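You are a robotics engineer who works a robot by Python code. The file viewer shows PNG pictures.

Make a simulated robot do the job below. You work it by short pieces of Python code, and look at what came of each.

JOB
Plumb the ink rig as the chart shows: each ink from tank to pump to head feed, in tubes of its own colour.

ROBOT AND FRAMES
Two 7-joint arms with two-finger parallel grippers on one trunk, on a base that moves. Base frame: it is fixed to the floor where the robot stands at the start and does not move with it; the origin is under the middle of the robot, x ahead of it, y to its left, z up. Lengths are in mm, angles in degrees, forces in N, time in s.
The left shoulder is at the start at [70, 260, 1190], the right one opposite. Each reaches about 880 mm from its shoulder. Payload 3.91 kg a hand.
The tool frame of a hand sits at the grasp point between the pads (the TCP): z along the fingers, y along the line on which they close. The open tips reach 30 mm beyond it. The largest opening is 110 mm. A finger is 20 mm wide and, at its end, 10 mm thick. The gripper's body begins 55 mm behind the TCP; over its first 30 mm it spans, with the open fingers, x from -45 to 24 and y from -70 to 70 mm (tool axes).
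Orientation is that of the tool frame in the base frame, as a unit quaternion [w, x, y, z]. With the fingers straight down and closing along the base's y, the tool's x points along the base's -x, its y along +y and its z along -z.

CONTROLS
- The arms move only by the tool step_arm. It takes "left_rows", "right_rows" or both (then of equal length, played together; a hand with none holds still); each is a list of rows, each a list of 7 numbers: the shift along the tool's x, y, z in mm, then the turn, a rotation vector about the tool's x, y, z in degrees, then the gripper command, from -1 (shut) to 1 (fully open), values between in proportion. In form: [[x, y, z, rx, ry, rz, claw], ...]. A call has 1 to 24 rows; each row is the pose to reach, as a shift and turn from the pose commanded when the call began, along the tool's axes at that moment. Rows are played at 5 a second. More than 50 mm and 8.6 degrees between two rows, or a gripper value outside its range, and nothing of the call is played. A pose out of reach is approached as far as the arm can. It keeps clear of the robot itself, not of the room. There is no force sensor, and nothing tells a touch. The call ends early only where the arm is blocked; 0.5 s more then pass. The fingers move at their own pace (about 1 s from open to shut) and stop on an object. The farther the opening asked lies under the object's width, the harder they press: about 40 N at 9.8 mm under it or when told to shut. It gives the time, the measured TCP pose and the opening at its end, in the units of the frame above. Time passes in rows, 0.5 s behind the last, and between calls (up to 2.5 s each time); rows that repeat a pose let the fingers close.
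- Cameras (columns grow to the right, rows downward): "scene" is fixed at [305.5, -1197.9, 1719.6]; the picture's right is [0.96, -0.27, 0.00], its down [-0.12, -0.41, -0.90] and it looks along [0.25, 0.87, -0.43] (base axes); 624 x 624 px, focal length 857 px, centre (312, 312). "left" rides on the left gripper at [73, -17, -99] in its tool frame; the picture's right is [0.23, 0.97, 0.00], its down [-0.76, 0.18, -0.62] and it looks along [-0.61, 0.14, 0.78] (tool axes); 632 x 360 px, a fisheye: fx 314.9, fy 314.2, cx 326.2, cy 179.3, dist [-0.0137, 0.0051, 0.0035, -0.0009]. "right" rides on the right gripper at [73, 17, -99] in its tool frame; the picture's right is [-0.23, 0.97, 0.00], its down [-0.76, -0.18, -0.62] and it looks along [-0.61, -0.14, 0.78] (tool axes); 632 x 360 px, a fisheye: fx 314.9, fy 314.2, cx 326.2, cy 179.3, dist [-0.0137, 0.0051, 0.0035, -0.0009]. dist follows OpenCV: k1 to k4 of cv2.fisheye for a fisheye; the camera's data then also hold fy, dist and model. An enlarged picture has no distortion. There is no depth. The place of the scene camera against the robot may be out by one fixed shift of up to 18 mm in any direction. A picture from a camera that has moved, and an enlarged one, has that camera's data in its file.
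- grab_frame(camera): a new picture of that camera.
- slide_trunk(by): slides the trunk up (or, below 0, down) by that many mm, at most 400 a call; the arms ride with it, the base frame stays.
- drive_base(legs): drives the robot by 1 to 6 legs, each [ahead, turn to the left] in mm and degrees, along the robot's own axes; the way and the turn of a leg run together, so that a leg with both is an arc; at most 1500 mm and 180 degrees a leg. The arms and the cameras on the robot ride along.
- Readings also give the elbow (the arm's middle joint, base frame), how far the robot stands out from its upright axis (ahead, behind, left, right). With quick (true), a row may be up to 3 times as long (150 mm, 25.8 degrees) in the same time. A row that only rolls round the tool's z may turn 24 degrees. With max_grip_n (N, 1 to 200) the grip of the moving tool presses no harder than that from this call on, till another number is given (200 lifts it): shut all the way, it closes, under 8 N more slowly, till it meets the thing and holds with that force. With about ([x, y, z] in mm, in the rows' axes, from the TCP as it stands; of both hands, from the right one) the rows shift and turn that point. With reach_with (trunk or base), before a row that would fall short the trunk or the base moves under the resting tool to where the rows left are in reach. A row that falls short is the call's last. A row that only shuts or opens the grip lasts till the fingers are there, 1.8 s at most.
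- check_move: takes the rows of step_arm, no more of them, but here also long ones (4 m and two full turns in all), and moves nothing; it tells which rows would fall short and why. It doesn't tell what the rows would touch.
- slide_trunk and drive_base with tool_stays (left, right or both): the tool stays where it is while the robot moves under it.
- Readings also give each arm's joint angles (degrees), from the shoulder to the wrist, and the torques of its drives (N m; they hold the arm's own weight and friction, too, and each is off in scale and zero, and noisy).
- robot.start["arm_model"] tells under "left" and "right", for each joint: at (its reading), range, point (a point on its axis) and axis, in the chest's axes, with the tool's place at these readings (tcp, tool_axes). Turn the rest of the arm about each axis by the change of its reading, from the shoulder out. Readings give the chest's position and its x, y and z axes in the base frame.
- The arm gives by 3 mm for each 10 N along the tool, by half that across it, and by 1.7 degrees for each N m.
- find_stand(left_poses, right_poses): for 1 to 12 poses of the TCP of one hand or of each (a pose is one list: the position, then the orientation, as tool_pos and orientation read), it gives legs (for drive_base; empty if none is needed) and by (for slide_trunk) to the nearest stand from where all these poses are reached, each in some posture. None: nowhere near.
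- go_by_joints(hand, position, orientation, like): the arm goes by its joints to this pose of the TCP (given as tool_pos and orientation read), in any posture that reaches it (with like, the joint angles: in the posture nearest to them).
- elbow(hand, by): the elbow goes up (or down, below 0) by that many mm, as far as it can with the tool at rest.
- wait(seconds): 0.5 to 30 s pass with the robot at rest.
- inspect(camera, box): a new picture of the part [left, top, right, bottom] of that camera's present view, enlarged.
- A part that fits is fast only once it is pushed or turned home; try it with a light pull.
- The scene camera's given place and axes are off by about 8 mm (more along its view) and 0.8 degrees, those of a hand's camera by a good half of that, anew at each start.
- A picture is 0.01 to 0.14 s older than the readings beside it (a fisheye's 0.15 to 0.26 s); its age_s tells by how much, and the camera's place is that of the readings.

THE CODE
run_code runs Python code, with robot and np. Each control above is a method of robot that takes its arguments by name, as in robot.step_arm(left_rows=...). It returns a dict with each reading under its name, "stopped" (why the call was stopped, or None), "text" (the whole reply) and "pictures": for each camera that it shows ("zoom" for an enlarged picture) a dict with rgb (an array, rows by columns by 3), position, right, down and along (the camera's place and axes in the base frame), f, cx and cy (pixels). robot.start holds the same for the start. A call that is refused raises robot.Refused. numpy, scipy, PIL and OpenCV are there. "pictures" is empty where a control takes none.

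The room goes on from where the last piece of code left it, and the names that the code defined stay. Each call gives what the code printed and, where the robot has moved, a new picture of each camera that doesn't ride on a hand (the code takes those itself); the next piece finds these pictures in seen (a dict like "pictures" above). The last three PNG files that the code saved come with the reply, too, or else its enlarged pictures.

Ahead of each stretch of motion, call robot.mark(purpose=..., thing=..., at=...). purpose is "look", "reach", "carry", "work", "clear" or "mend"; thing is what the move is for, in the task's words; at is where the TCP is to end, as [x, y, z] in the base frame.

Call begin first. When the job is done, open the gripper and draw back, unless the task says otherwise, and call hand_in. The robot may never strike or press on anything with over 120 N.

Request:
begin()

```text
The code runs in /workdir/runs/start0.
time_s: 0.0
left_tool_pos: [550.0, 356.6, 1189.3]
left_orientation: [0.0, 0.0, 1.0, 0.0]
left_width: 109.9
left_joint angles: [139.1, 28.9, -133.9, 80.6, -83.6, 43.1, 127.4]
left_joint torques: [18.13, -6.23, 4.28, -4.01, 0.03, -0.08, -0.08]
left_elbow: [309.7, 422.4, 1436.2]
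right_tool_pos: [378.7, -81.0, 1220.1]
right_orientation: [0.0, 0.0, 1.0, 0.001]
right_width: 109.8
right_joint angles: [136.0, 14.7, -88.2, 112.5, -83.6, 46.2, -168.8]
right_joint torques: [14.57, 2.49, 7.22, -4.69, -0.07, 0.16, -0.19]
right_elbow: [328.9, -326.2, 1461.1]
trunk travel left (down, up): [-700.0, 240.0]
robot x, y, heading: [-1.9, 1.8, -0.2]
stands out: [604.0, 284.0, 508.0, 384.0]
chest position: [-0.9, -1.1, 1189.6]
chest axes: [[1.0, 0.0, -0.0002], [0.0, 1.0, -0.0001], [0.0002, 0.0001, 1.0]]
at 0 s; pictures: scene
```

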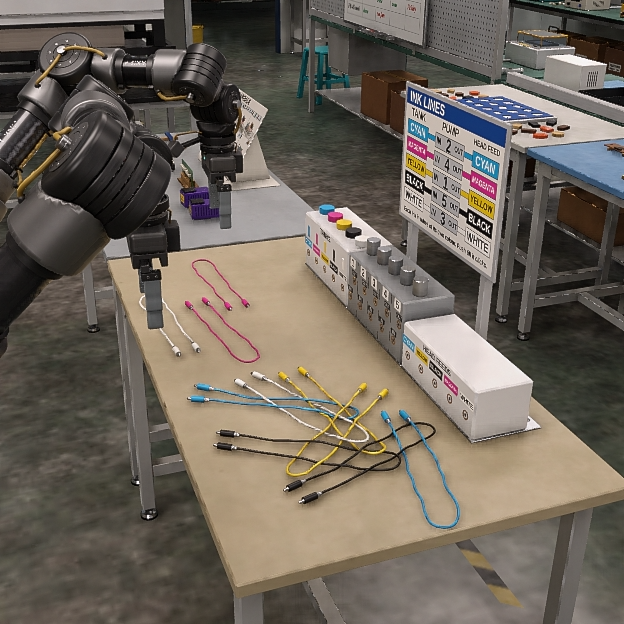

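```python
from PIL import Image
import os, json
print(robot.start.keys())
print(robot.start['arm_model'])
def save(p,name):
    Image.fromarray(np.asarray(p['rgb']).astype(np.uint8)).save(name)
def meta(p): return {k:(np.round(v,4).tolist() if not isinstance(v,str) else v) for k,v in p.items() if k!='rgb' and v is not None}
print(meta(robot.start['pictures']['scene']))
r=robot.inspect(camera='scene',box=[380,75,530,285]); z1=r['pictures']['zoom']; save(z1,'z1.png'); print(meta(z1), z1['rgb'].shape)
r=robot.inspect(camera='scene',box=[295,195,435,365]); z2=r['pictures']['zoom']; save(z2,'z2.png')
r=robot.inspect(camera='scene',box=[390,305,540,455]); z3=r['pictures']['zoom']; save(z3,'z3.png')
print(r['text'])
```

```text
dict_keys(['stopped', 'text', 'time_s', 'left_tool_pos', 'left_orientation', 'left_width', 'left_joint angles', 'left_joint torques', 'left_elbow', 'right_tool_pos', 'right_orientation', 'right_width', 'right_joint angles', 'right_joint torques', 'right_elbow', 'trunk travel left (down, up)', 'robot x, y, heading', 'stands out', 'chest position', 'chest axes', 'pictures', 'arm_model'])
{'left': {'at': [139.06, 28.89, -133.88, 80.61, -83.65, 43.13, 127.41], 'range': [[-66.0, 170.0], [-23.0, 147.0], [-147.0, 147.0], [2.0, 144.0], [-84.0, 84.0], [-115.0, 115.0], [-172.0, 172.0]], 'point': [[69.8, 187.7, 0.1], [69.8, 260.0, 0.1], [134.9, 314.9, 75.2], [310.2, 423.3, 244.5], [517.8, 315.0, 247.0], [550.0, 357.1, 190.4], [550.0, 357.1, 135.4]], 'axis': [[0.0, -1.0, -0.0001], [-0.7555, -0.0001, 0.6551], [-0.5736, -0.4831, -0.6615], [0.3252, 0.607, -0.7252], [-0.4433, -0.5795, -0.6838], [-0.7942, 0.6076, -0.0001], [-0.0002, -0.0001, 1.0]], 'slides': [False, False, False, False, False, False, False], 'tcp': [550.0, 357.1, 0.4], 'tool_axes': [[-1.0, 0.0001, -0.0002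], [0.0001, 1.0, 0.0001], [0.0002, 0.0001, -1.0]]}, 'right': {'at': [136.02, 14.74, -88.16, 112.47, -83.65, 46.19, -168.77], 'range': [[-66.0, 170.0], [-23.0, 147.0], [-147.0, 147.0], [2.0, 144.0], [-84.0, 84.0], [-115.0, 115.0], [-172.0, 172.0]], 'point': [[69.8, -187.9, 0.1], [69.8, -260.3, 0.1], [146.0, -289.2, 79.1], [328.6, -326.6, 269.8], [323.1, -92.6, 274.5], [377.9, -81.7, 220.8], [377.9, -81.7, 165.8]], 'axis': [[0.0, -1.0, -0.0001], [0.7197, 0.0001, -0.6943], [0.6714, -0.2545, 0.696], [-0.725, -0.031, 0.688], [0.6791, 0.1342, 0.7217], [-0.1942, 0.981, 0.0004], [0.0, 0.0004, -1.0]], 'slides': [False, False, False, False, False, False, False], 'tcp': [377.9, -81.6, 30.8], 'tool_axes': [[-1.0, 0.0006, 0.0], [0.0006, 1.0, 0.0004], [0.0, 0.0004, -1.0]]}}
{'position': [305.5, -1197.9, 1719.6], 'right': [0.962, -0.2731, 0.0], 'down': [-0.1172, -0.4129, -0.9032], 'along': [0.2467, 0.8689, -0.4292], 'f': 857.2, 'cx': 312.0, 'cy': 312.0, 'age_s': 0.037}
{'position': [305.5, -1197.9, 1719.6], 'right': [0.962, -0.2731, 0.0], 'down': [-0.1172, -0.4129, -0.9032], 'along': [0.2467, 0.8689, -0.4292], 'f': 2547.1, 'cx': -112.9, 'cy': 704.2, 'age_s': 0.037} (624, 624, 3)
4.16 times; it has an f, cx and cy of its own
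at 0 s; pictures: z1.png, z2.png, z3.png
```

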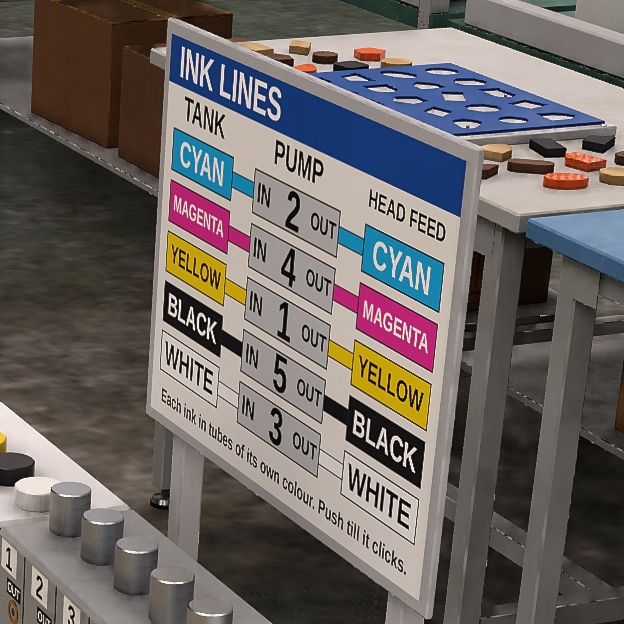

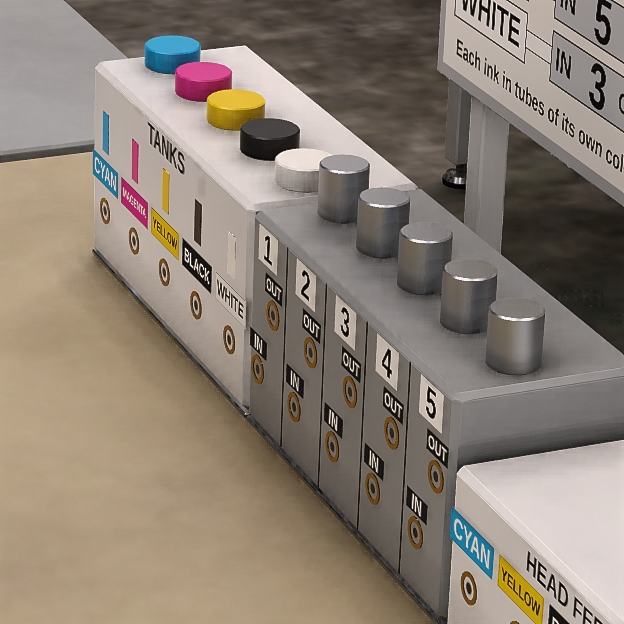

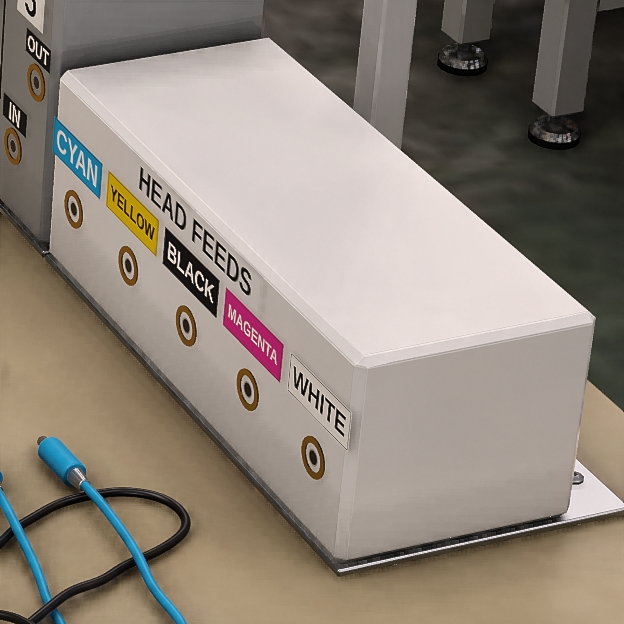

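```python
r=robot.inspect(camera='scene',box=[175,340,475,540]); z4=r['pictures']['zoom']; save(z4,'z4.png'); print(z4['rgb'].shape)
r=robot.grab_frame(camera='left'); L0=r['pictures']['left']; save(L0,'L0.png'); print(meta(L0))
r=robot.grab_frame(camera='right'); R0=r['pictures']['right']; save(R0,'R0.png'); print(meta(R0))
```

```text
(624, 624, 3)
{'position': [477.4, 340.6, 1288.4], 'right': [-0.2267, 0.974, 0.0016], 'down': [0.7624, 0.1764, 0.6225], 'along': [0.606, 0.1423, -0.7827], 'f': 314.9, 'cx': 326.2, 'cy': 179.3, 'fy': 314.2, 'dist': [-0.0137, 0.0051, 0.0035, -0.0009], 'model': 'fisheye', 'age_s': 0.234}
{'position': [306.0, -63.3, 1319.6], 'right': [0.2289, 0.9735, 0.0003], 'down': [0.7612, -0.1792, 0.6233], 'along': [0.6069, -0.1424, -0.782], 'f': 314.9, 'cx': 326.2, 'cy': 179.3, 'fy': 314.2, 'dist': [-0.0137, 0.0051, 0.0035, -0.0009], 'model': 'fisheye', 'age_s': 0.202}
at 0 s; pictures: z4.png, L0.png, R0.png
```

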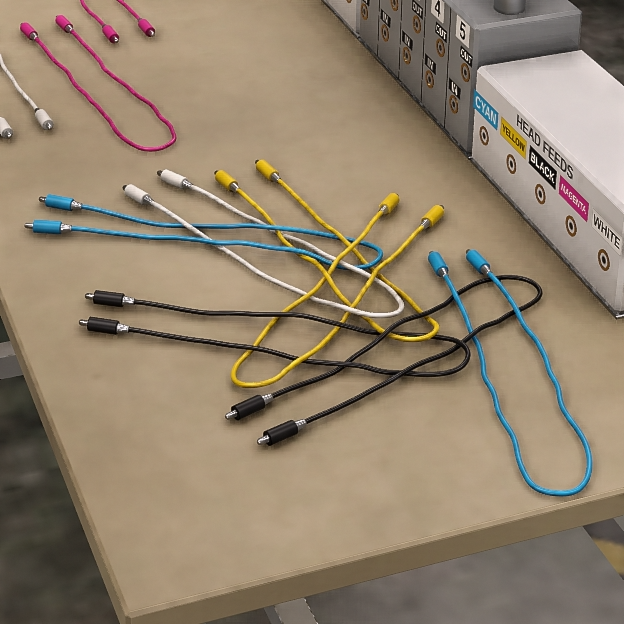

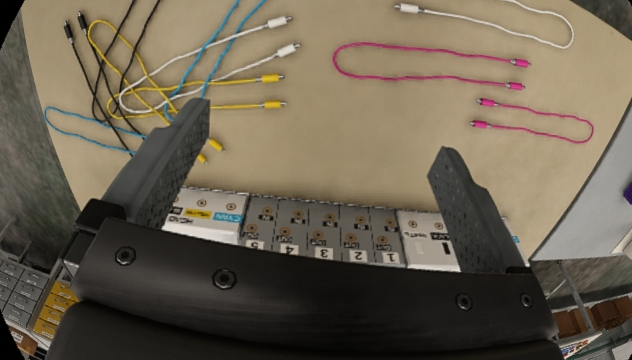

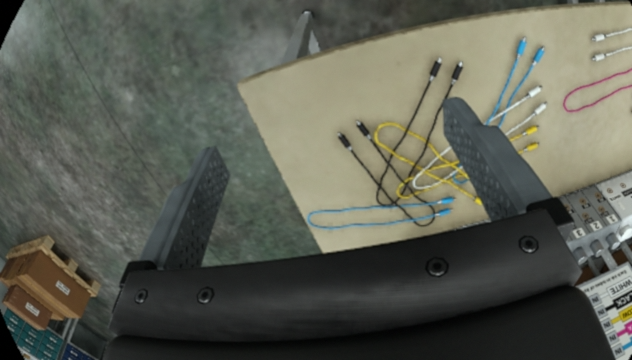

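```python
import cv2, pickle
from scipy.spatial.transform import Rotation as Rot
from scipy.optimize import least_squares
PICS={}
def zoom(cam,box,name):
    r=robot.inspect(camera=cam,box=box); p=r['pictures']['zoom']; p['cam']=cam; PICS[name]=p; save(p,name+'.png'); return p
def meta(p): return {k:(np.round(v,4).tolist() if not isinstance(v,str) else v) for k,v in p.items() if k!='rgb' and v is not None}
PICS.update(z1=z1,z2=z2,z3=z3,z4=z4,L0=L0,R0=R0,S0=robot.start['pictures']['scene'])
p=zoom('left',[160,170,340,270],'La'); print(meta(p),p['rgb'].shape)
p=zoom('left',[300,170,480,270],'Lb'); print(meta(p),p['rgb'].shape)
p=zoom('left',[40,0,320,175],'Lc'); print(meta(p),p['rgb'].shape)
```

```text
{'position': [477.4, 340.6, 1288.4], 'right': [-0.2267, 0.974, 0.0016], 'down': [0.7624, 0.1764, 0.6225], 'along': [0.606, 0.1423, -0.7827], 'f': 971.6, 'cx': 588.0, 'cy': 170.9, 'age_s': 0.234, 'cam': 'left'} (632, 632, 3)
{'position': [477.4, 340.6, 1288.4], 'right': [-0.2267, 0.974, 0.0016], 'down': [0.7624, 0.1764, 0.6225], 'along': [0.606, 0.1423, -0.7827], 'f': 992.0, 'cx': 85.0, 'cy': 170.2, 'age_s': 0.234, 'cam': 'left'} (632, 632, 3)
{'position': [477.4, 340.6, 1288.4], 'right': [-0.2267, 0.974, 0.0016], 'down': [0.7624, 0.1764, 0.6225], 'along': [0.606, 0.1423, -0.7827], 'f': 405.1, 'cx': 639.8, 'cy': 519.5, 'age_s': 0.234, 'cam': 'left'} (632, 632, 3)
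at 0 s; pictures: La.png, Lb.png, Lc.png
```

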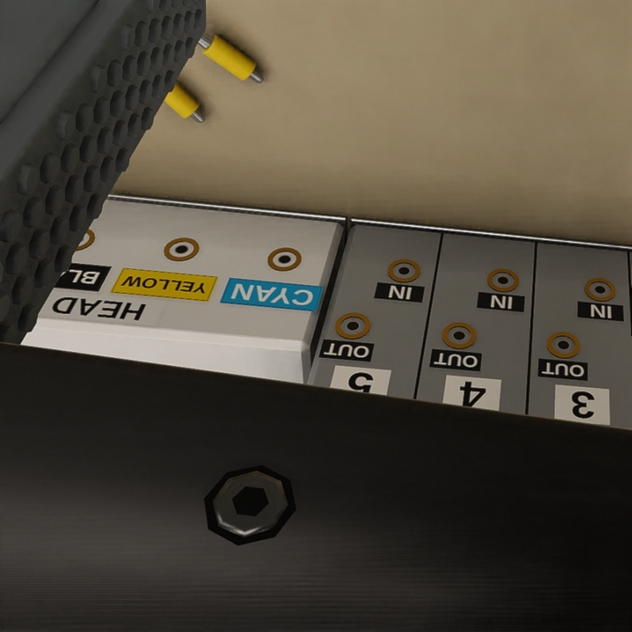

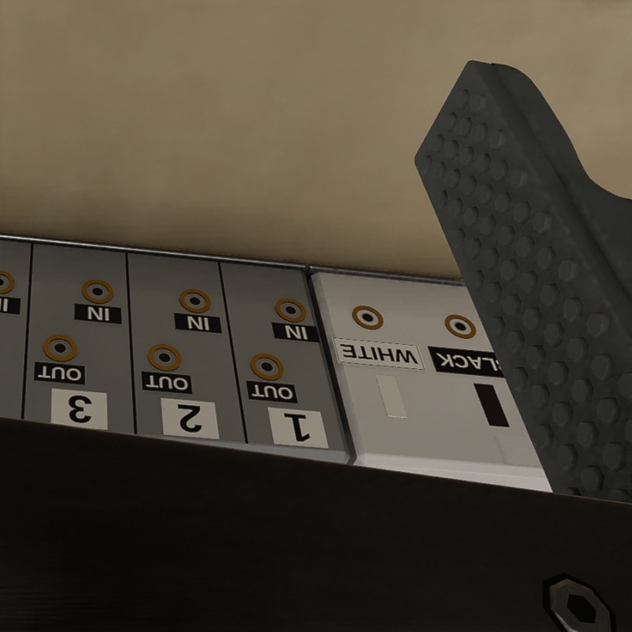

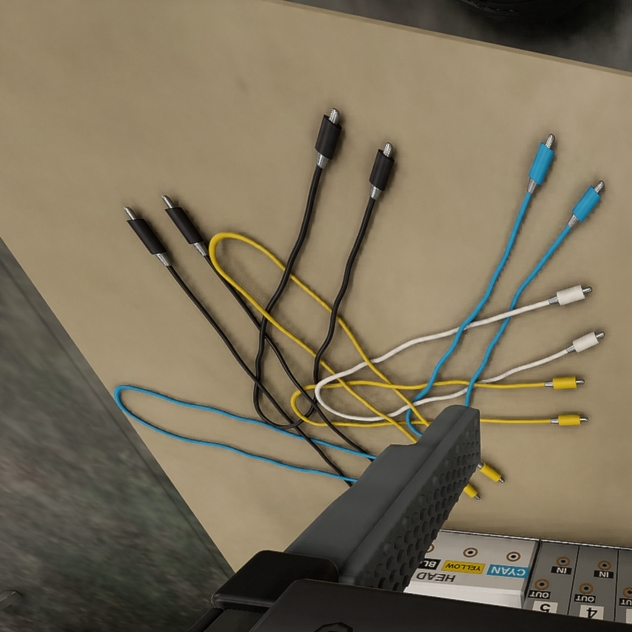

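```python
p=zoom('left',[380,0,610,160],'Ld'); print(meta(p),p['rgb'].shape)
p=zoom('scene',[120,245,280,380],'z5')
p=zoom('scene',[280,375,420,480],'z6')
```

```text
{'position': [477.4, 340.6, 1288.4], 'right': [-0.2267, 0.974, 0.0016], 'down': [0.7624, 0.1764, 0.6225], 'along': [0.606, 0.1423, -0.7827], 'f': 458.3, 'cx': -79.4, 'cy': 555.3, 'age_s': 0.234, 'cam': 'left'} (632, 632, 3)
at 0 s; pictures: Ld.png, z5.png, z6.png
```

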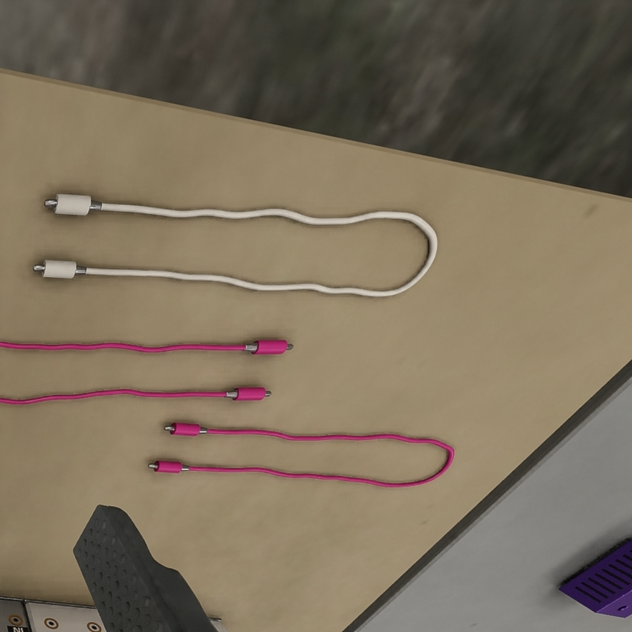

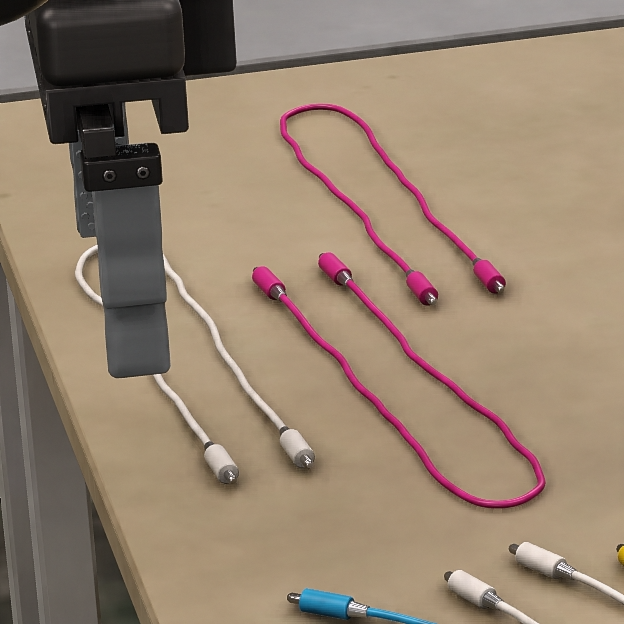

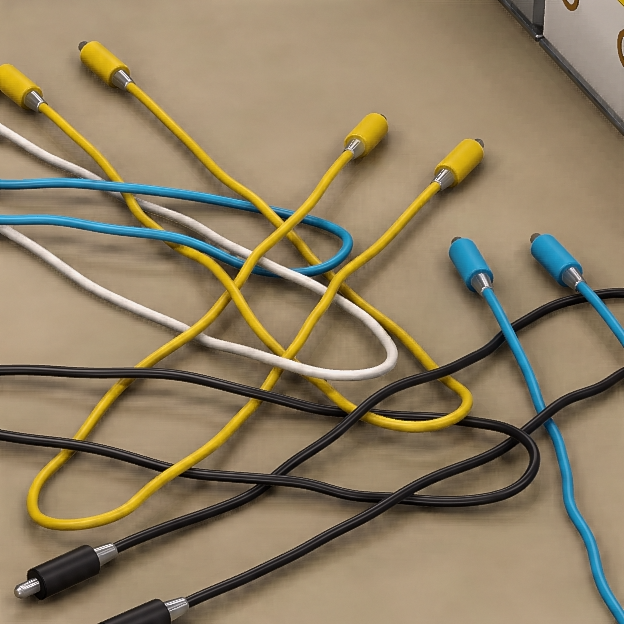

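```python
def camR(p): 
    M=np.array([p['right'],p['down'],p['along']],float).T
    U,_,Vt=np.linalg.svd(M); return U@Vt
def isfish(p): return p.get('model')=='fisheye'
def ray_c(p,u,v):
    if isfish(p):
        K=np.array([[p['f'],0,p['cx']],[0,p['fy'],p['cy']],[0,0,1.]])
        x=(u-p['cx'])/p['f']; y=(v-p['cy'])/p['fy']; td=np.hypot(x,y); k=p['dist']; t=td
        for _ in range(20): t=td/(1+k[0]*t**2+k[1]*t**4+k[2]*t**6+k[3]*t**8)
        d=np.array([x/td*np.sin(t),y/td*np.sin(t),np.cos(t)]) if td>1e-9 else np.array([0,0,1.])
    else:
        d=np.array([(u-p['cx'])/p['f'],(v-p['cy'])/p['f'],1.])
    return d/np.linalg.norm(d)
def proj_c(p,Xc):
    Xc=np.asarray(Xc,float)
    if isfish(p):
        r=np.hypot(Xc[...,0],Xc[...,1]); t=np.arctan2(r,Xc[...,2]); k=p['dist']
        td=t*(1+k[0]*t**2+k[1]*t**4+k[2]*t**6+k[3]*t**8)
        return np.stack([p['cx']+p['f']*td*Xc[...,0]/r,p['cy']+p['fy']*td*Xc[...,1]/r],-1)
    return np.stack([p['cx']+p['f']*Xc[...,0]/Xc[...,2],p['cy']+p['f']*Xc[...,1]/Xc[...,2]],-1)
def pose0(p): return np.array(p['position'],float),camR(p)
def tri(obs,pose=pose0):
    A=np.zeros((3,3));b=np.zeros(3);rs=[]
    for n,u,v in obs:
        p=PICS[n];o,R=pose(p);d=R@ray_c(p,u,v);M=np.eye(3)-np.outer(d,d);A+=M;b+=M@o;rs.append((o,M))
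    X=np.linalg.solve(A,b); return X,[round(float(np.linalg.norm(M@(X-o))),1) for o,M in rs]
def onz(n,u,v,z,pose=pose0):
    p=PICS[n];o,R=pose(p);d=R@ray_c(p,u,v);return o+d*(z-o[2])/d[2]
np.set_printoptions(precision=1,suppress=True,linewidth=160)
P={'T_W':[('z2',229,339),('Lb',367,317)],'T_K':[('z2',195.5,305),('Lb',460,326)],
'I1':[('z2',258,370),('Lb',290,310)],'O1':[('z2',273,316),('Lb',266,366)],
'I3':[('z2',332,447),('Lb',97,292)],'O3':[('z2',350,392),('Lb',59,348)],
'I5':[('z2',415,533),('La',403,271)],'O5':[('z2',436,477),('La',352,326)],
'H_C':[('z3',73,209),('La',284,259)],'H_Y':[('z3',128,265),('La',181,249)],
'w1':[('z5',222,463),('Ld',73,204)],'w2':[('z5',297,447),('Ld',60,269)],
'm1':[('z5',268,282),('Ld',271,347)],'m3':[('z5',423,287),('Ld',184,429)],'m4':[('z5',489,275),('Ld',169,467)],
'k1':[('z4',103,325),('Lc',328,138)],'k3':[('z4',282,432),('Lc',146,237)],'c1':[('z4',47,227),('Lc',543,163)],'y':[('z4',266,170),('Lc',568,420)]}
for k,o in P.items(): print(k,*tri(o))
```

```text
T_W [889.9 617.1 870.4] [11.8, 11.8]
T_K [885.3 678.  870. ] [12.1, 12.1]
I1 [894.7 568.3 869.2] [10.9, 10.9]
O1 [897.5 547.  915.5] [10.8, 10.8]
I3 [903.9 447.6 869.7] [9.5, 9.5]
O3 [906.9 425.7 916. ] [9.5, 9.5]
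I5 [913.4 326.8 869.6] [8.5, 8.5]
O5 [916.5 305.  915.8] [8.3, 8.3]
H_C [919.  255.9 869.3] [8.0, 8.0]
H_Y [924.  195.8 869.3] [7.6, 7.6]
w1 [465.1 454.8 849.8] [6.5, 6.5]
w2 [507.3 463.1 848.7] [7.2, 7.2]
m1 [520.5 665.3 858.5] [8.4, 8.4]
m3 [609.9 641.1 851.6] [10.5, 10.5]
m4 [653.7 654.4 846.9] [10.9, 10.9]
k1 [502.1  86.2 838.8] [4.2, 4.2]
k3 [612.1 -95.2 835. ] [4.1, 4.1]
c1 [479.2 257.5 841.7] [5.5, 5.5]
y [705.9 305.1 839. ] [7.3, 7.3]
at 0 s; pictures: none, as the robot has not moved
```

```python
p=zoom('scene',[160,80,300,240],'z7')
p=zoom('scene',[290,385,394,489],'z8')
p=zoom('left',[95,45,215,135],'Le')
for uv in [(107,261),(236,589),(170,430),(620,492),(530,425)]:
    print(uv,onz('S0',*uv,828))
print(onz('S0',150,517,0))
```

```text
(107, 261) [ 361.5 1078.8  828. ]
(236, 589) [ 458.2 -258.6  828. ]
(170, 430) [420.2 182.9 828. ]
(620, 492) [1123.4 -212.4  828. ]
(530, 425) [1079.4   13.6  828. ]
[403.7 992.2   0. ]
at 0 s; pictures: z7.png, z8.png, Le.png
```

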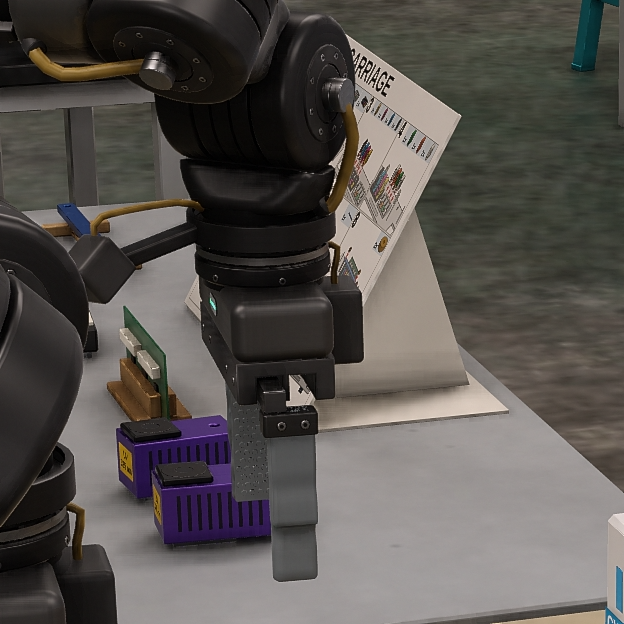

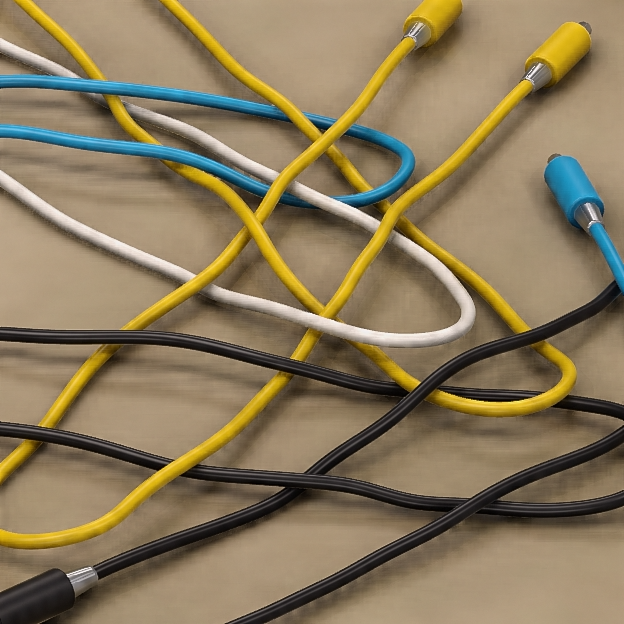

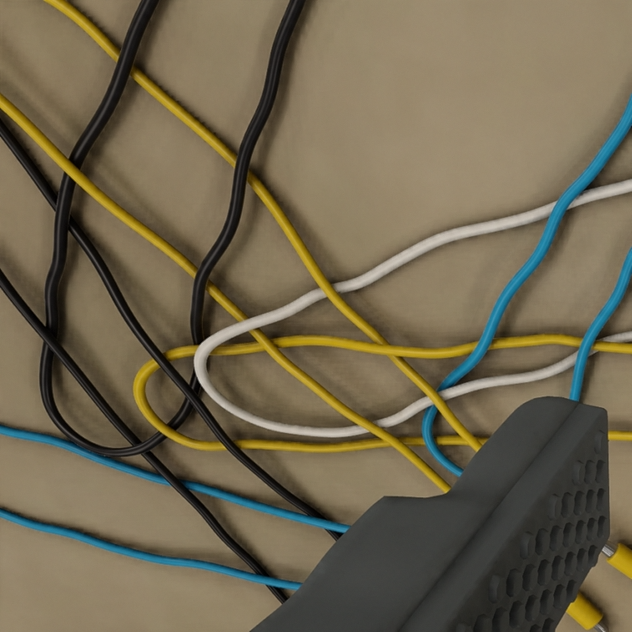

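```python
p=zoom('scene',[295,225,399,329],'z9')
p=zoom('scene',[345,270,449,374],'z10')
p=zoom('scene',[395,330,499,434],'z11')
p=zoom('right',[545,170,632,257],'Ra')
p=zoom('left',[160,0,380,60],'Lf')
p=zoom('scene',[60,330,360,624],'z12')
```

```text
at 0 s; pictures: Ra.png, Lf.png, z12.png
```

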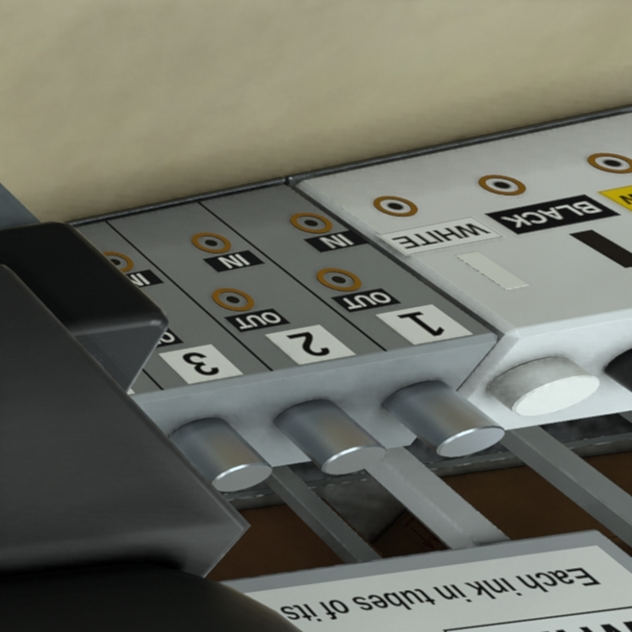

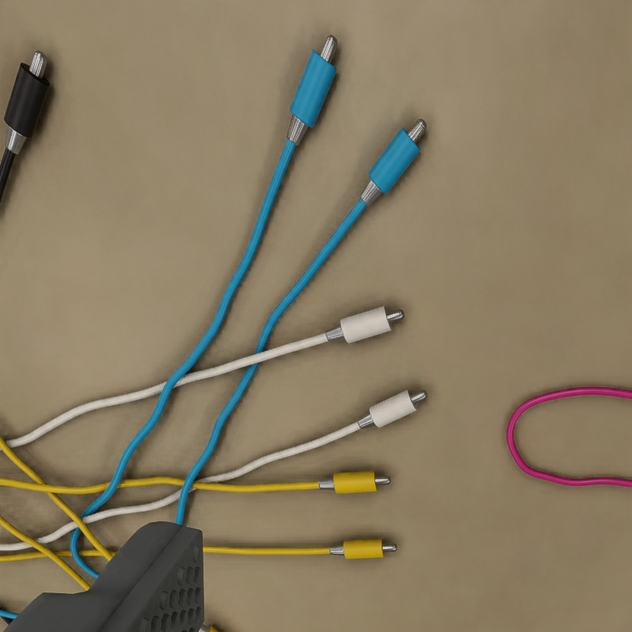

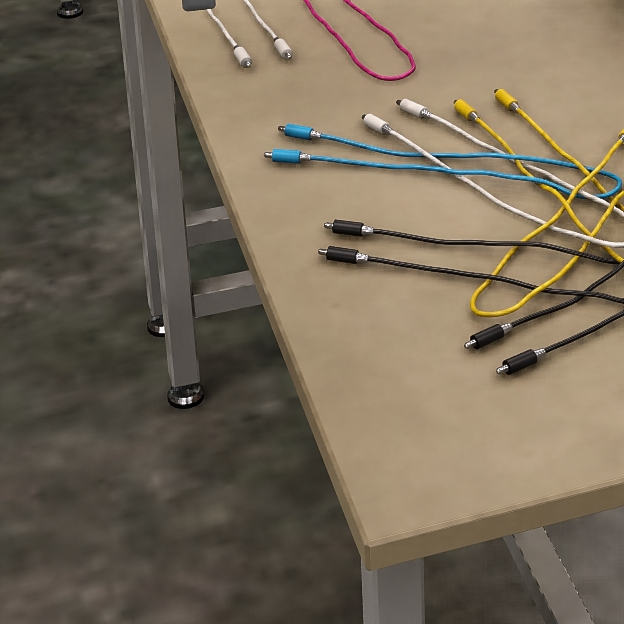

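```python
for n in ['z1','z2','z3','z4','S0']: PICS[n]['cam']='scene'
PICS['L0']['cam']='left'; PICS['R0']['cam']='right'
CAL={'scene':np.zeros(6),'left':np.zeros(6),'right':np.zeros(6)}
RIG=np.array([903.0,436.5,869.5,4.45,46.0,11.0,60.0])  # x,y,z,yaw,dh,off,pitch
def pose(p,cal=None):
    c=(cal or CAL)[p['cam']]; o,R=pose0(p)
    return o+R@c[:3], R@Rot.from_rotvec(np.radians(c[3:])).as_matrix()
def proj(p,X,cal=None):
    o,R=pose(p,cal); return proj_c(p,(np.asarray(X,float)-o)@R)
def rigaxes(rig=None):
    rig=RIG if rig is None else rig
    a=np.radians(rig[3]); return np.array([np.cos(a),np.sin(a),0]),np.array([-np.sin(a),np.cos(a),0]),np.array([0,0,1.])
PORTS={}
for i,c in enumerate('CMYKW'): PORTS['T'+c]=(7-i,0,0)
for i in range(5): PORTS['I%d'%(i+1)]=(2-i,1,0); PORTS['O%d'%(i+1)]=(2-i,-1,1)
for i,c in enumerate('CYKMW'): PORTS['H'+c]=(-3-i,0,0)
def port(n,rig=None):
    rig=RIG if rig is None else rig
    k,s,h=PORTS[n]; nx,ny,nz=rigaxes(rig)
    return rig[:3]+ny*(k*rig[6]+s*rig[5])+nz*h*rig[4]
def rect(p,O,ex,ey,w,h,res,interp=cv2.INTER_CUBIC):
    a=(np.arange(int(w/res))-(int(w/res)-1)/2)*res; b=(np.arange(int(h/res))-(int(h/res)-1)/2)*res
    X=O+a[None,:,None]*ex+b[:,None,None]*ey
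    uv=(proj(p,X)-0.5).astype(np.float32)
    o,R=pose(p); 
    if not isfish(p): uv[((X-o)@R)[...,2]<=0]=-100
    return cv2.remap(np.asarray(p['rgb']).astype(np.uint8),uv[...,0],uv[...,1],interp),a,b
nx,ny,nz=rigaxes()
ims=[rect(PICS[n],port(pt),-ny,-nz,104,104,0.5)[0] for n,pt in [('z9','TK'),('z10','I4'),('z11','HK'),('La','I5'),('Lb','I1'),('Ra','TW')]]
Image.fromarray(np.vstack([np.hstack(ims[:3]),np.hstack(ims[3:])])).save('t.png')
```

```text
at 0 s; pictures: t.png
```

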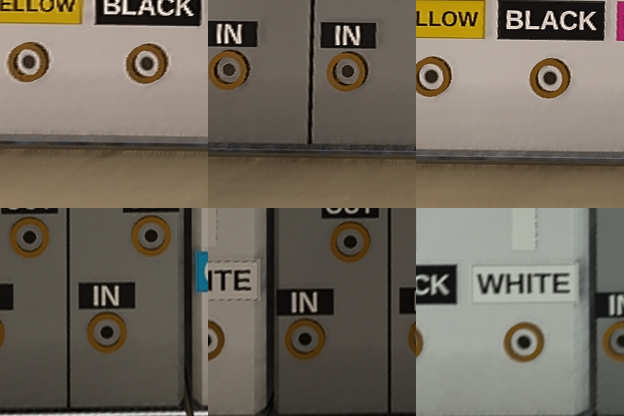

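```python
def find_port(p,name,search=24,res=0.25,dbg=False):
    nx,ny,nz=rigaxes(); O=port(name); o,R=pose(p)
    if ((O-o)@R)[2]<10: return None
    uv=proj(p,O); H,W=p['rgb'].shape[:2]
    w=2*search+28
    im,a,b=rect(p,O,-ny,-nz,w,w,res); f=im.astype(np.float32)
    s=f.sum(2)+30; gold=np.clip((f[...,0]-f[...,2])/s,0,0.3)*((f[...,1]-f[...,2])>8)*((f[...,0]-f[...,1])>0.12*f[...,0])
    n=int(26/res)|1; g=(np.arange(n)-(n-1)/2)*res; rr=np.hypot(g[None],g[:,None])
    T=((rr>7)&(rr<10)).astype(np.float32)
    m=cv2.matchTemplate(gold.astype(np.float32),T,cv2.TM_CCOEFF_NORMED); m[~np.isfinite(m)]=0
    _,sc,_,loc=cv2.minMaxLoc(m)
    if sc<0.6: return None
    ca,cb=a[loc[0]+(n-1)//2],b[loc[1]+(n-1)//2]; ra,rb=ca,cb
    gr=f.mean(2)
    for _ in range(4):
        rr=np.hypot(a[None]-ca,b[:,None]-cb)
        bg=np.median(gr[(rr>4.3)&(rr<5.5)]); fg=np.median(gr[rr<2])
        if bg<fg*1.25+4: return None
        wt=np.clip(((bg-gr)/(bg-fg)-0.25)/0.5,0,1)*(rr<4.8)
        ca=(wt*a[None]).sum()/wt.sum(); cb=(wt*b[:,None]).sum()/wt.sum()
    rad=np.sqrt(wt.sum()*res*res/np.pi)
    if not 2.6<rad<4.0 or np.hypot(ca-ra,cb-rb)>3.0: return None
    X=O-ny*ca-nz*cb; uv=proj(p,X)
    if not (3<uv[0]<W-3 and 3<uv[1]<H-3): return None
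    if dbg: print(name,round(sc,2),round(ca,2),round(cb,2),round(rad,2),round(ca-ra,2),round(cb-rb,2))
    return uv,(ca,cb)
# rough pre-shift of the scene camera from the hand-picked points
OBS=[]
for k,o in P.items():
    kk=k.replace('_','')
    if kk in PORTS:
        for n,u,v in o: OBS.append((n,kk,np.array([u,v],float)))
for kk,u,v in [('TW',395,206),('TK',502,184),('I1',311,223),('O1',339,279),('I2',211,243),('O2',233,300)]: OBS.append(('Ra',kk,np.array([u,v],float)))
PTS=[]   # free points: (list of (pic,u,v), height above table or None)
def BA(verbose=True,sp=0.35,sr=0.06,sig_mm=0.25):
    global RIG,CAL,TAB
    stops=sorted({(PICS[n]['cam'],tuple(np.round(PICS[n]['position'],1))) for n,_,_ in OBS if PICS[n]['cam']!='scene'}|{(PICS[n]['cam'],tuple(np.round(PICS[n]['position'],1))) for o,_ in PTS for n,_,_ in o if PICS[n]['cam']!='scene'})
    si={s:i for i,s in enumerate(stops)}
    X0=[tri(o,pose)[0] for o,_ in PTS]
    x0=np.concatenate([CAL['scene'],CAL['left'],CAL['right'],RIG,[TAB],np.zeros(6*len(stops))]+X0)
    pre=[(PICS[n],pose0(PICS[n]),k,ray_c(PICS[n],*uv)) for n,k,uv in OBS]
    pre2=[(j,PICS[n],pose0(PICS[n]),ray_c(PICS[n],u,v)) for j,(o,_) in enumerate(PTS) for n,u,v in o]
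    def fun(x,split=False):
        cal={'scene':x[:6],'left':x[6:12],'right':x[12:18]}; rig=x[18:25]; tab=x[25]; st=x[26:26+6*len(stops)].reshape(-1,6); X=x[26+6*len(stops):].reshape(-1,3)
        Rc={c:Rot.from_rotvec(np.radians(v[3:])).as_matrix() for c,v in cal.items()}
        Rs=Rot.from_rotvec(np.radians(st[:,3:])).as_matrix() if len(st) else []
        def res(p,oR,d,Xw):
            o,R=oR; c=p['cam']; o=o+R@cal[c][:3]; R=R@Rc[c]
            if c!='scene':
                i=si[(c,tuple(np.round(p['position'],1)))]; o=o+st[i,:3]; R=Rs[i]@R
            v=(Xw-o)@R; e=v-d*(v@d); return e,np.linalg.norm(v)
        r=[];raw=[]
        for p,oR,k,d in pre:
            e,D=res(p,oR,d,port(k,rig)); raw.append(e); r.append(e/np.hypot(0.1,D*0.0003))
        for j,p,oR,d in pre2:
            e,D=res(p,oR,d,X[j]); raw.append(e); r.append(e/np.hypot(0.3,D*0.0006))
        r+= [[(X[j,2]-tab-h)/0.5] for j,(o,h) in enumerate(PTS) if h is not None]
        r+=[cal['scene']/[10,10,12,.6,.6,.6],cal['left']/[3,3,4,.35,.35,.35],cal['right']/[3,3,4,.35,.35,.35],(st/[sp,sp,sp,sr,sr,sr]).ravel(),[(rig[6]-60)/0.05,(tab-830)/30]]
        for fn in EXTRA: r.append(fn(cal,rig,tab))
        if split: return np.array(raw),st,X
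        return np.concatenate([np.ravel(q) for q in r])
    s=least_squares(fun,x0,loss='soft_l1',f_scale=2.0); x=s.x
    CAL={'scene':x[:6],'left':x[6:12],'right':x[12:18]}; RIG=x[18:25]; TAB=x[25]
    raw,st,X=fun(x,True); sd=np.sqrt(np.diag(np.linalg.inv(s.jac.T@s.jac)))
    if verbose:
        with np.printoptions(precision=2,suppress=True):
            for i,c in enumerate(CAL): print(c,CAL[c],'+-',sd[6*i:6*i+6])
            print('rig',RIG,'+-',sd[18:25],'tab',round(TAB,2),round(sd[25],2)); print('rms',np.sqrt((raw**2).sum(1).mean()),'max',np.linalg.norm(raw,axis=1).max(),'n',len(raw),'cost',s.cost)
    return raw,st,X
TAB=830.; EXTRA=[]
_=BA()
def add_ports(n,search=8,dbg=False):
    global OBS
    OBS=[o for o in OBS if o[0]!=n]; got=[]
    for k in PORTS:
        p=PICS[n]; uv=proj(p,port(k)); H,W=p['rgb'].shape[:2]
        if not(0<uv[0]<W and 0<uv[1]<H): continue
        r=find_port(p,k,search,dbg=dbg)
        if r is not None: OBS.append((n,k,r[0])); got.append(k)
    return got
OBS=[]
for n in ['z9','z10','z11','La','Lb','Ra']: print(n,add_ports(n,dbg=False))
raw,st,X=BA()
```

```text
scene [-1.39 -3.18  1.14 -0.55 -0.32 -0.77] +- [7.25 6.58 7.66 0.18 0.23 0.35]
left [ 0.17 -0.23  2.68 -0.16 -0.05  0.17] +- [2.37 2.67 3.64 0.27 0.18 0.2 ]
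right [-0.67  0.3  -1.99  0.2   0.42  0.25] +- [2.4  2.67 3.67 0.25 0.22 0.21]
rig [898.16 434.66 864.36   5.03  47.11  11.03  60.  ] +- [3.49 3.11 3.8  0.25 0.24 0.09 0.05] tab 830.0 30.0
rms 0.252878849526234 max 0.573211860150568 n 26 cost 10.96602720919671
z9 ['TC', 'TM', 'TY', 'TK', 'TW', 'I1', 'O1', 'I2', 'O2', 'I3', 'O3', 'O4']
z10 ['I1', 'O1', 'I2', 'O2', 'I3', 'O3', 'I4', 'O4', 'I5', 'O5', 'HC', 'HY']
z11 ['HC', 'HY', 'HK', 'HM', 'HW']
La ['I3', 'O3', 'I4', 'O4', 'I5', 'O5', 'HC', 'HY']
Lb ['TK', 'TW', 'I1', 'O1', 'I2', 'O2', 'I3', 'O3']
Ra ['TY', 'TK', 'TW', 'I1', 'O1', 'I2', 'O2']
scene [-1.82 -3.29  6.3  -0.55 -0.31 -0.61] +- [6.61 5.25 5.53 0.14 0.21 0.26]
left [ 0.09  0.09  2.8  -0.11 -0.04  0.24] +- [2.32 2.62 3.56 0.25 0.17 0.19]
right [-1.01  0.07 -2.27  0.05  0.42  0.13] +- [2.34 2.63 3.66 0.23 0.21 0.19]
rig [898.11 435.05 864.16   4.89  47.19  11.02  60.  ] +- [3.39 2.99 3.68 0.23 0.2  0.06 0.05] tab 830.0 30.0
rms 0.044673697348805656 max 0.10059154903617351 n 52 cost 3.322372604448984
at 0 s; pictures: none, as the robot has not moved
```

```python
def fresh(cam):
    r=robot.grab_frame(camera=cam); p=r['pictures'][cam]; p['cam']=cam; return p
def zoom_at(cam,X,half,name,base=None,sv=False):
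    base=base or fresh(cam); uv=proj(base,X); H,W=base['rgb'].shape[:2]
    u=int(round(np.clip(uv[0],half,W-half))); v=int(round(np.clip(uv[1],half,H-half)))
    r=robot.inspect(camera=cam,box=[u-half,v-half,u+half,v+half]); p=r['pictures']['zoom']; p['cam']=cam; PICS[name]=p
    if sv: save(p,name+'.png')
    return p
bL=fresh('left'); bS=fresh('scene'); bR=fresh('right')
zoom_at('left',[485,460,838],32,'Lg',bL,True); zoom_at('left',[600,300,838],40,'Lh',bL,True)
zoom_at('scene',[500,110,838],52,'z13',bS,True)
```

```text
at 0 s; pictures: Lg.png, Lh.png, z13.png
```

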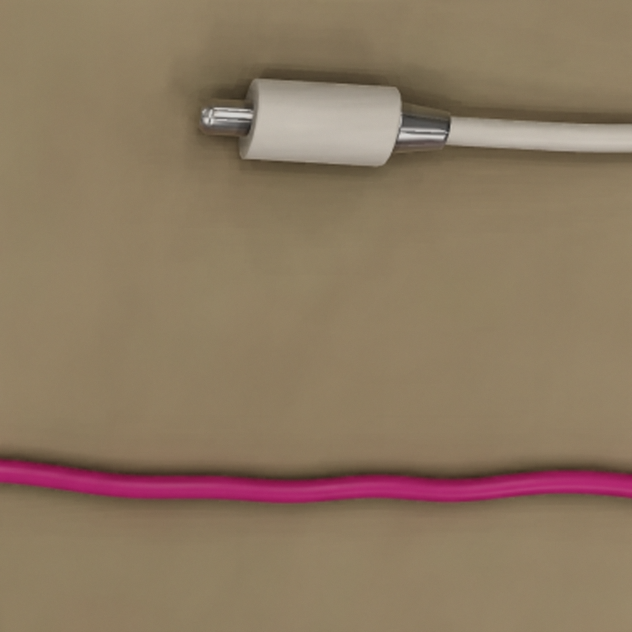

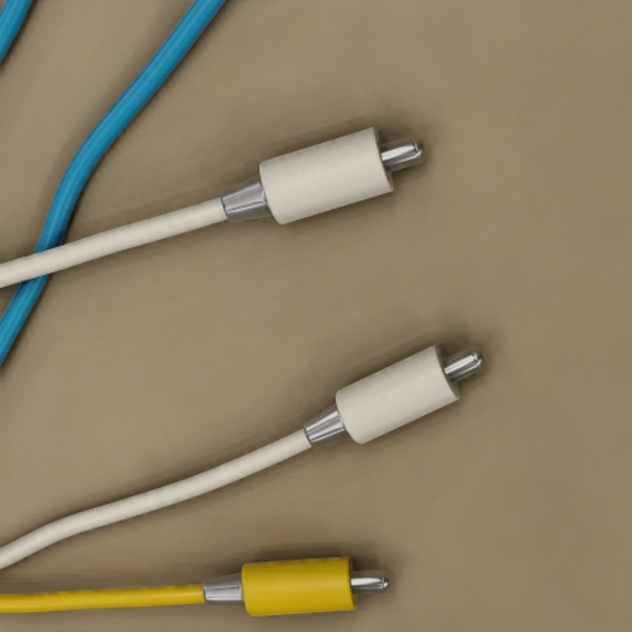

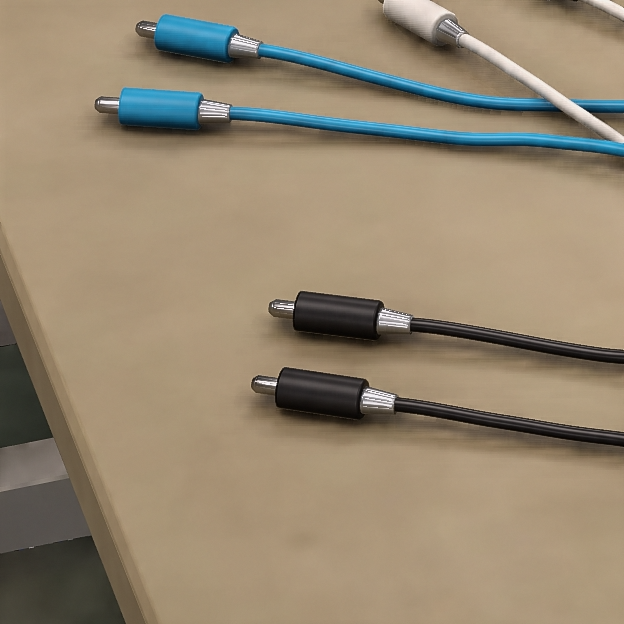

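```python
T={'c1tip':[('z13',95,104),('Lf',333,36)],'c1col':[('z13',230,114),('Lf',293,142)],
'c2tip':[('z13',135,28),('Lf',424,121)],'c2col':[('z13',260,50),('Lf',365,202)],
'k2tip':[('z13',268,308),('Lf',41,51)],'k2col':[('z13',411,324.5),('Lf',12,152)],
'w3col':[('z13',462,40),('Lh',223,209)],'y2col':[('z6',128,85),('Lf',331,551)],'y1col':[('z6',42,105),('Lh',204,592)],
'w1col':[('z5',208,444),('Lg',450,130)]}
TX={}
for k,o in T.items(): TX[k],e=tri(o,pose); print(k,TX[k],e)
for a in ['c1','c2','k2']: print(np.linalg.norm(TX[a+'tip']-TX[a+'col']))
zz=TX['w3col'][2]
pts=[onz('Lh',*uv,zz,pose) for uv in [(425,149),(385,159),(268,193),(223,209),(318,143),(337,208)]]
print([round(np.linalg.norm(pts[i]-pts[i+1]),1) for i in range(5)])
```

```text
c1tip [455.5 263.6 826.8] [0.4, 0.4]
c1col [497.8 247.8 825.9] [0.7, 0.7]
c2tip [475.6 309.4 826.3] [0.7, 0.7]
c2col [513.9 285.2 826. ] [0.6, 0.6]
k2tip [490.7 132.2 826.6] [0.5, 0.5]
k2col [532.2 112.7 826.4] [1.1, 1.1]
w3col [580.2 271.5 828. ] [0.9, 0.9]
y2col [710.1 285.5 826.8] [0.7, 0.7]
y1col [665.9 274.3 828.8] [0.2, 0.2]
w1col [478.9 497.3 820.6] [21.7, 21.7]
45.130572372567336
45.32710607360821
45.85654894936346
[np.float64(8.9), np.float64(26.6), np.float64(10.6), np.float64(25.3), np.float64(12.7)]
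at 0 s; pictures: none, as the robot has not moved
```

```python
TAB=820.0
PTS=[(o,6.5 if k[0]=='c' or k[0]=='k' else None) for k,o in T.items() if k!='w1col']
raw,st,X=BA()
def ortho(ps,xr=(380,980),yr=(-300,1000),res=1.0,z=None,grid=100):
    z=TAB+4 if z is None else z
    O=np.array([(xr[0]+xr[1])/2,(yr[0]+yr[1])/2,z]); out=None
    for p in ps:
        im,a,b=rect(p,O,np.array([0,-1.,0]),np.array([-1.,0,0]),yr[1]-yr[0],xr[1]-xr[0],res)
        ok=rect(dict(p,rgb=np.full_like(p['rgb'],255)),O,np.array([0,-1.,0]),np.array([-1.,0,0]),yr[1]-yr[0],xr[1]-xr[0],res,cv2.INTER_LINEAR)[0][...,0]>250
        if out is None: out=im.copy()
        else: out[ok]=im[ok]
    if grid:
        for x in range(int(np.ceil(xr[0]/grid))*grid,int(xr[1]),grid):
            v=int((xr[1]-x)/res); cv2.line(out,(0,v),(8,v),(255,0,0),1); cv2.putText(out,str(x),(10,v+4),0,0.4,(255,0,0),1)
            for y in range(int(np.ceil(yr[0]/grid))*grid,int(yr[1]),grid):
                u=int((yr[1]-y)/res); cv2.drawMarker(out,(u,v),(255,0,0),cv2.MARKER_CROSS,5,1)
        for y in range(int(np.ceil(yr[0]/grid))*grid,int(yr[1]),grid):
            u=int((yr[1]-y)/res); cv2.putText(out,str(y),(u-12,12),0,0.4,(255,0,0),1)
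    return out
def scene_tiles():
    out=[]
    for i,box in enumerate([[100,225,308,433],[260,225,468,433],[165,350,373,558],[330,340,538,548]]):
        out.append(zoom('scene',box,'st%d'%i))
    return out
def zoom(cam,box,name,sv=False):
    r=robot.inspect(camera=cam,box=box); p=r['pictures']['zoom']; p['cam']=cam; PICS[name]=p
    if sv: save(p,name+'.png')
    return p
Image.fromarray(ortho([bS]+scene_tiles())).save('map.png')
```

```text
scene [-0.22 -1.84 10.17 -0.47 -0.33 -0.58] +- [6.42 4.15 3.52 0.09 0.21 0.23]
left [ 0.19 -0.13  2.01 -0.24 -0.1   0.29] +- [2.32 2.61 3.38 0.23 0.16 0.18]
right [-1.04  0.36 -2.13  0.01  0.44  0.18] +- [2.34 2.62 3.63 0.23 0.21 0.18]
rig [898.55 434.55 865.64   4.82  47.08  11.01  60.  ] +- [3.34 2.97 3.42 0.23 0.18 0.06 0.05] tab 821.11 3.43
rms 0.18933866134510763 max 0.736054832990533 n 70 cost 4.980268214757937
at 0 s; pictures: map.png
```

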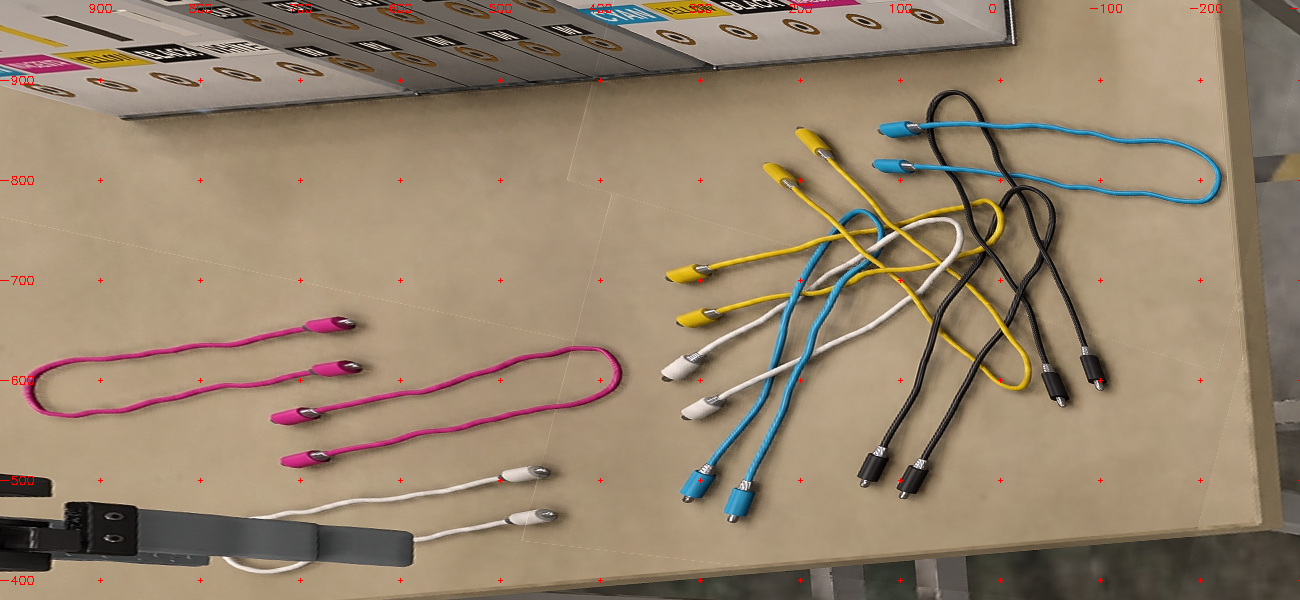

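```python
AM=robot.start['arm_model']
def rodr(a,t):
    K=np.array([[0,-a[2],a[1]],[a[2],0,-a[0]],[-a[1],a[0],0]]); return np.eye(3)+np.sin(t)*K+(1-np.cos(t))*K@K
MD={h:dict(at=np.array(m['at']),rg=np.array(m['range']),pt=np.array(m['point']),ax=np.array([np.array(a)/np.linalg.norm(a) for a in m['axis']]),tcp=np.array(m['tcp']),R=np.array(m['tool_axes']).T) for h,m in AM.items()}
def fk(h,q,jac=False):
    m=MD[h]; R=np.eye(3); t=np.zeros(3); Ps=[];As=[]
    for i in range(7):
        Ps.append(R@m['pt'][i]+t); As.append(R@m['ax'][i])
        Ri=rodr(m['ax'][i],np.radians(q[i]-m['at'][i])); t=t+R@(m['pt'][i]-Ri@m['pt'][i]); R=R@Ri
    p=R@m['tcp']+t; Rt=R@m['R']; Ps=np.array(Ps); As=np.array(As)
    if jac: return p,Rt,Ps,np.vstack([np.cross(As,p-Ps).T,As.T])
    return p,Rt,Ps
def ik(h,p,R,q0,it=60,mid=0.0):
    m=MD[h]; q=np.array(q0,float); lo,hi=m['rg'].T; W=np.array([1,1,1,200,200,200.])
    for k in range(it):
        pp,RR,Ps,J=fk(h,q,True); e=np.r_[p-pp,Rot.from_matrix(R@RR.T).as_rotvec()]*W; J=J*W[:,None]
        if np.abs(e).max()<0.2 and (mid==0 or k>it*0.7): return q,True
        free=np.ones(7,bool)
        for _ in range(3):
            Jf=J*free; Ji=Jf.T@np.linalg.inv(Jf@Jf.T+25*np.eye(6)); dq=Ji@e
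            if mid and k<it*0.7:
                u=(q-(lo+hi)/2)/((hi-lo)/2); g=-mid*u**5*free; dq=dq+(np.eye(7)-Ji@Jf)@g
            dq=np.degrees(dq); bad=((q<=lo+1e-6)&(dq<0))|((q>=hi-1e-6)&(dq>0))
            if not (bad&free).any(): break
            free&=~bad
        dq*=min(1,20/max(np.abs(dq).max(),1e-9)); q=np.clip(q+dq*free,lo,hi)
    pp,RR,Ps=fk(h,q); e=np.r_[p-pp,Rot.from_matrix(R@RR.T).as_rotvec()]*W
    return q,np.abs(e).max()<0.5
def toolR(yaw,tilt=30.,roll=0.):
    a=np.radians(yaw);t=np.radians(tilt); d=np.array([np.cos(a),np.sin(a),0]); ez=np.array([0,0,1.])
    z=d*np.sin(t)-ez*np.cos(t); x=-d*np.cos(t)-ez*np.sin(t); R=np.array([x,np.cross(z,x),z]).T
    return rodr(d,np.radians(roll))@R
def quat(R):
    x,y,z,w=Rot.from_matrix(R).as_quat(); return [float(w),float(x),float(y),float(z)]
def q2R(q): return Rot.from_quat([q[1],q[2],q[3],q[0]]).as_matrix()
for h in MD:
    p,R,Ps=fk(h,MD[h]['at']); print(h,np.linalg.norm(Ps[3]-Ps[1]),np.linalg.norm(Ps[5]-Ps[3]),np.linalg.norm(p-Ps[5]))
    p,R,Ps=fk(h,np.zeros(7)); print(p,R,Ps)
r=robot.check_move(left_rows=[[0,0,100,0,-30,0,1]]); print(r)
```

```text
left 379.7241235423422 254.58454391419758 190.0
[  70.1  260.2 -878. ] [[-1. -0.  0.]
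 [-0.  1.  0.]
 [-0.  0. -1.]] [[  69.8  187.7    0.1]
 [  69.8  260.     0.1]
 [  69.8  260.1 -113.4]
 [ 100.9  260.1 -378.3]
 [  70.   260.2 -610.5]
 [  70.   260.2 -688. ]
 [  70.1  260.2 -743. ]]
right 379.61983615190604 254.57317219220099 190.00002631578766
[  70.  -260.2 -877.8] [[-1. -0.  0.]
 [-0.  1.  0.]
 [-0.  0. -1.]] [[  69.8 -187.9    0.1]
 [  69.8 -260.3    0.1]
 [  69.8 -260.3 -113.4]
 [ 100.9 -260.3 -378.3]
 [  69.9 -260.2 -610.3]
 [  70.  -260.2 -687.8]
 [  70.  -260.2 -742.8]]
{'stopped': None, 'text': 'every row is in reach', 'every row is in reach': '', 'pictures': {}}
at 0 s; pictures: scene
```

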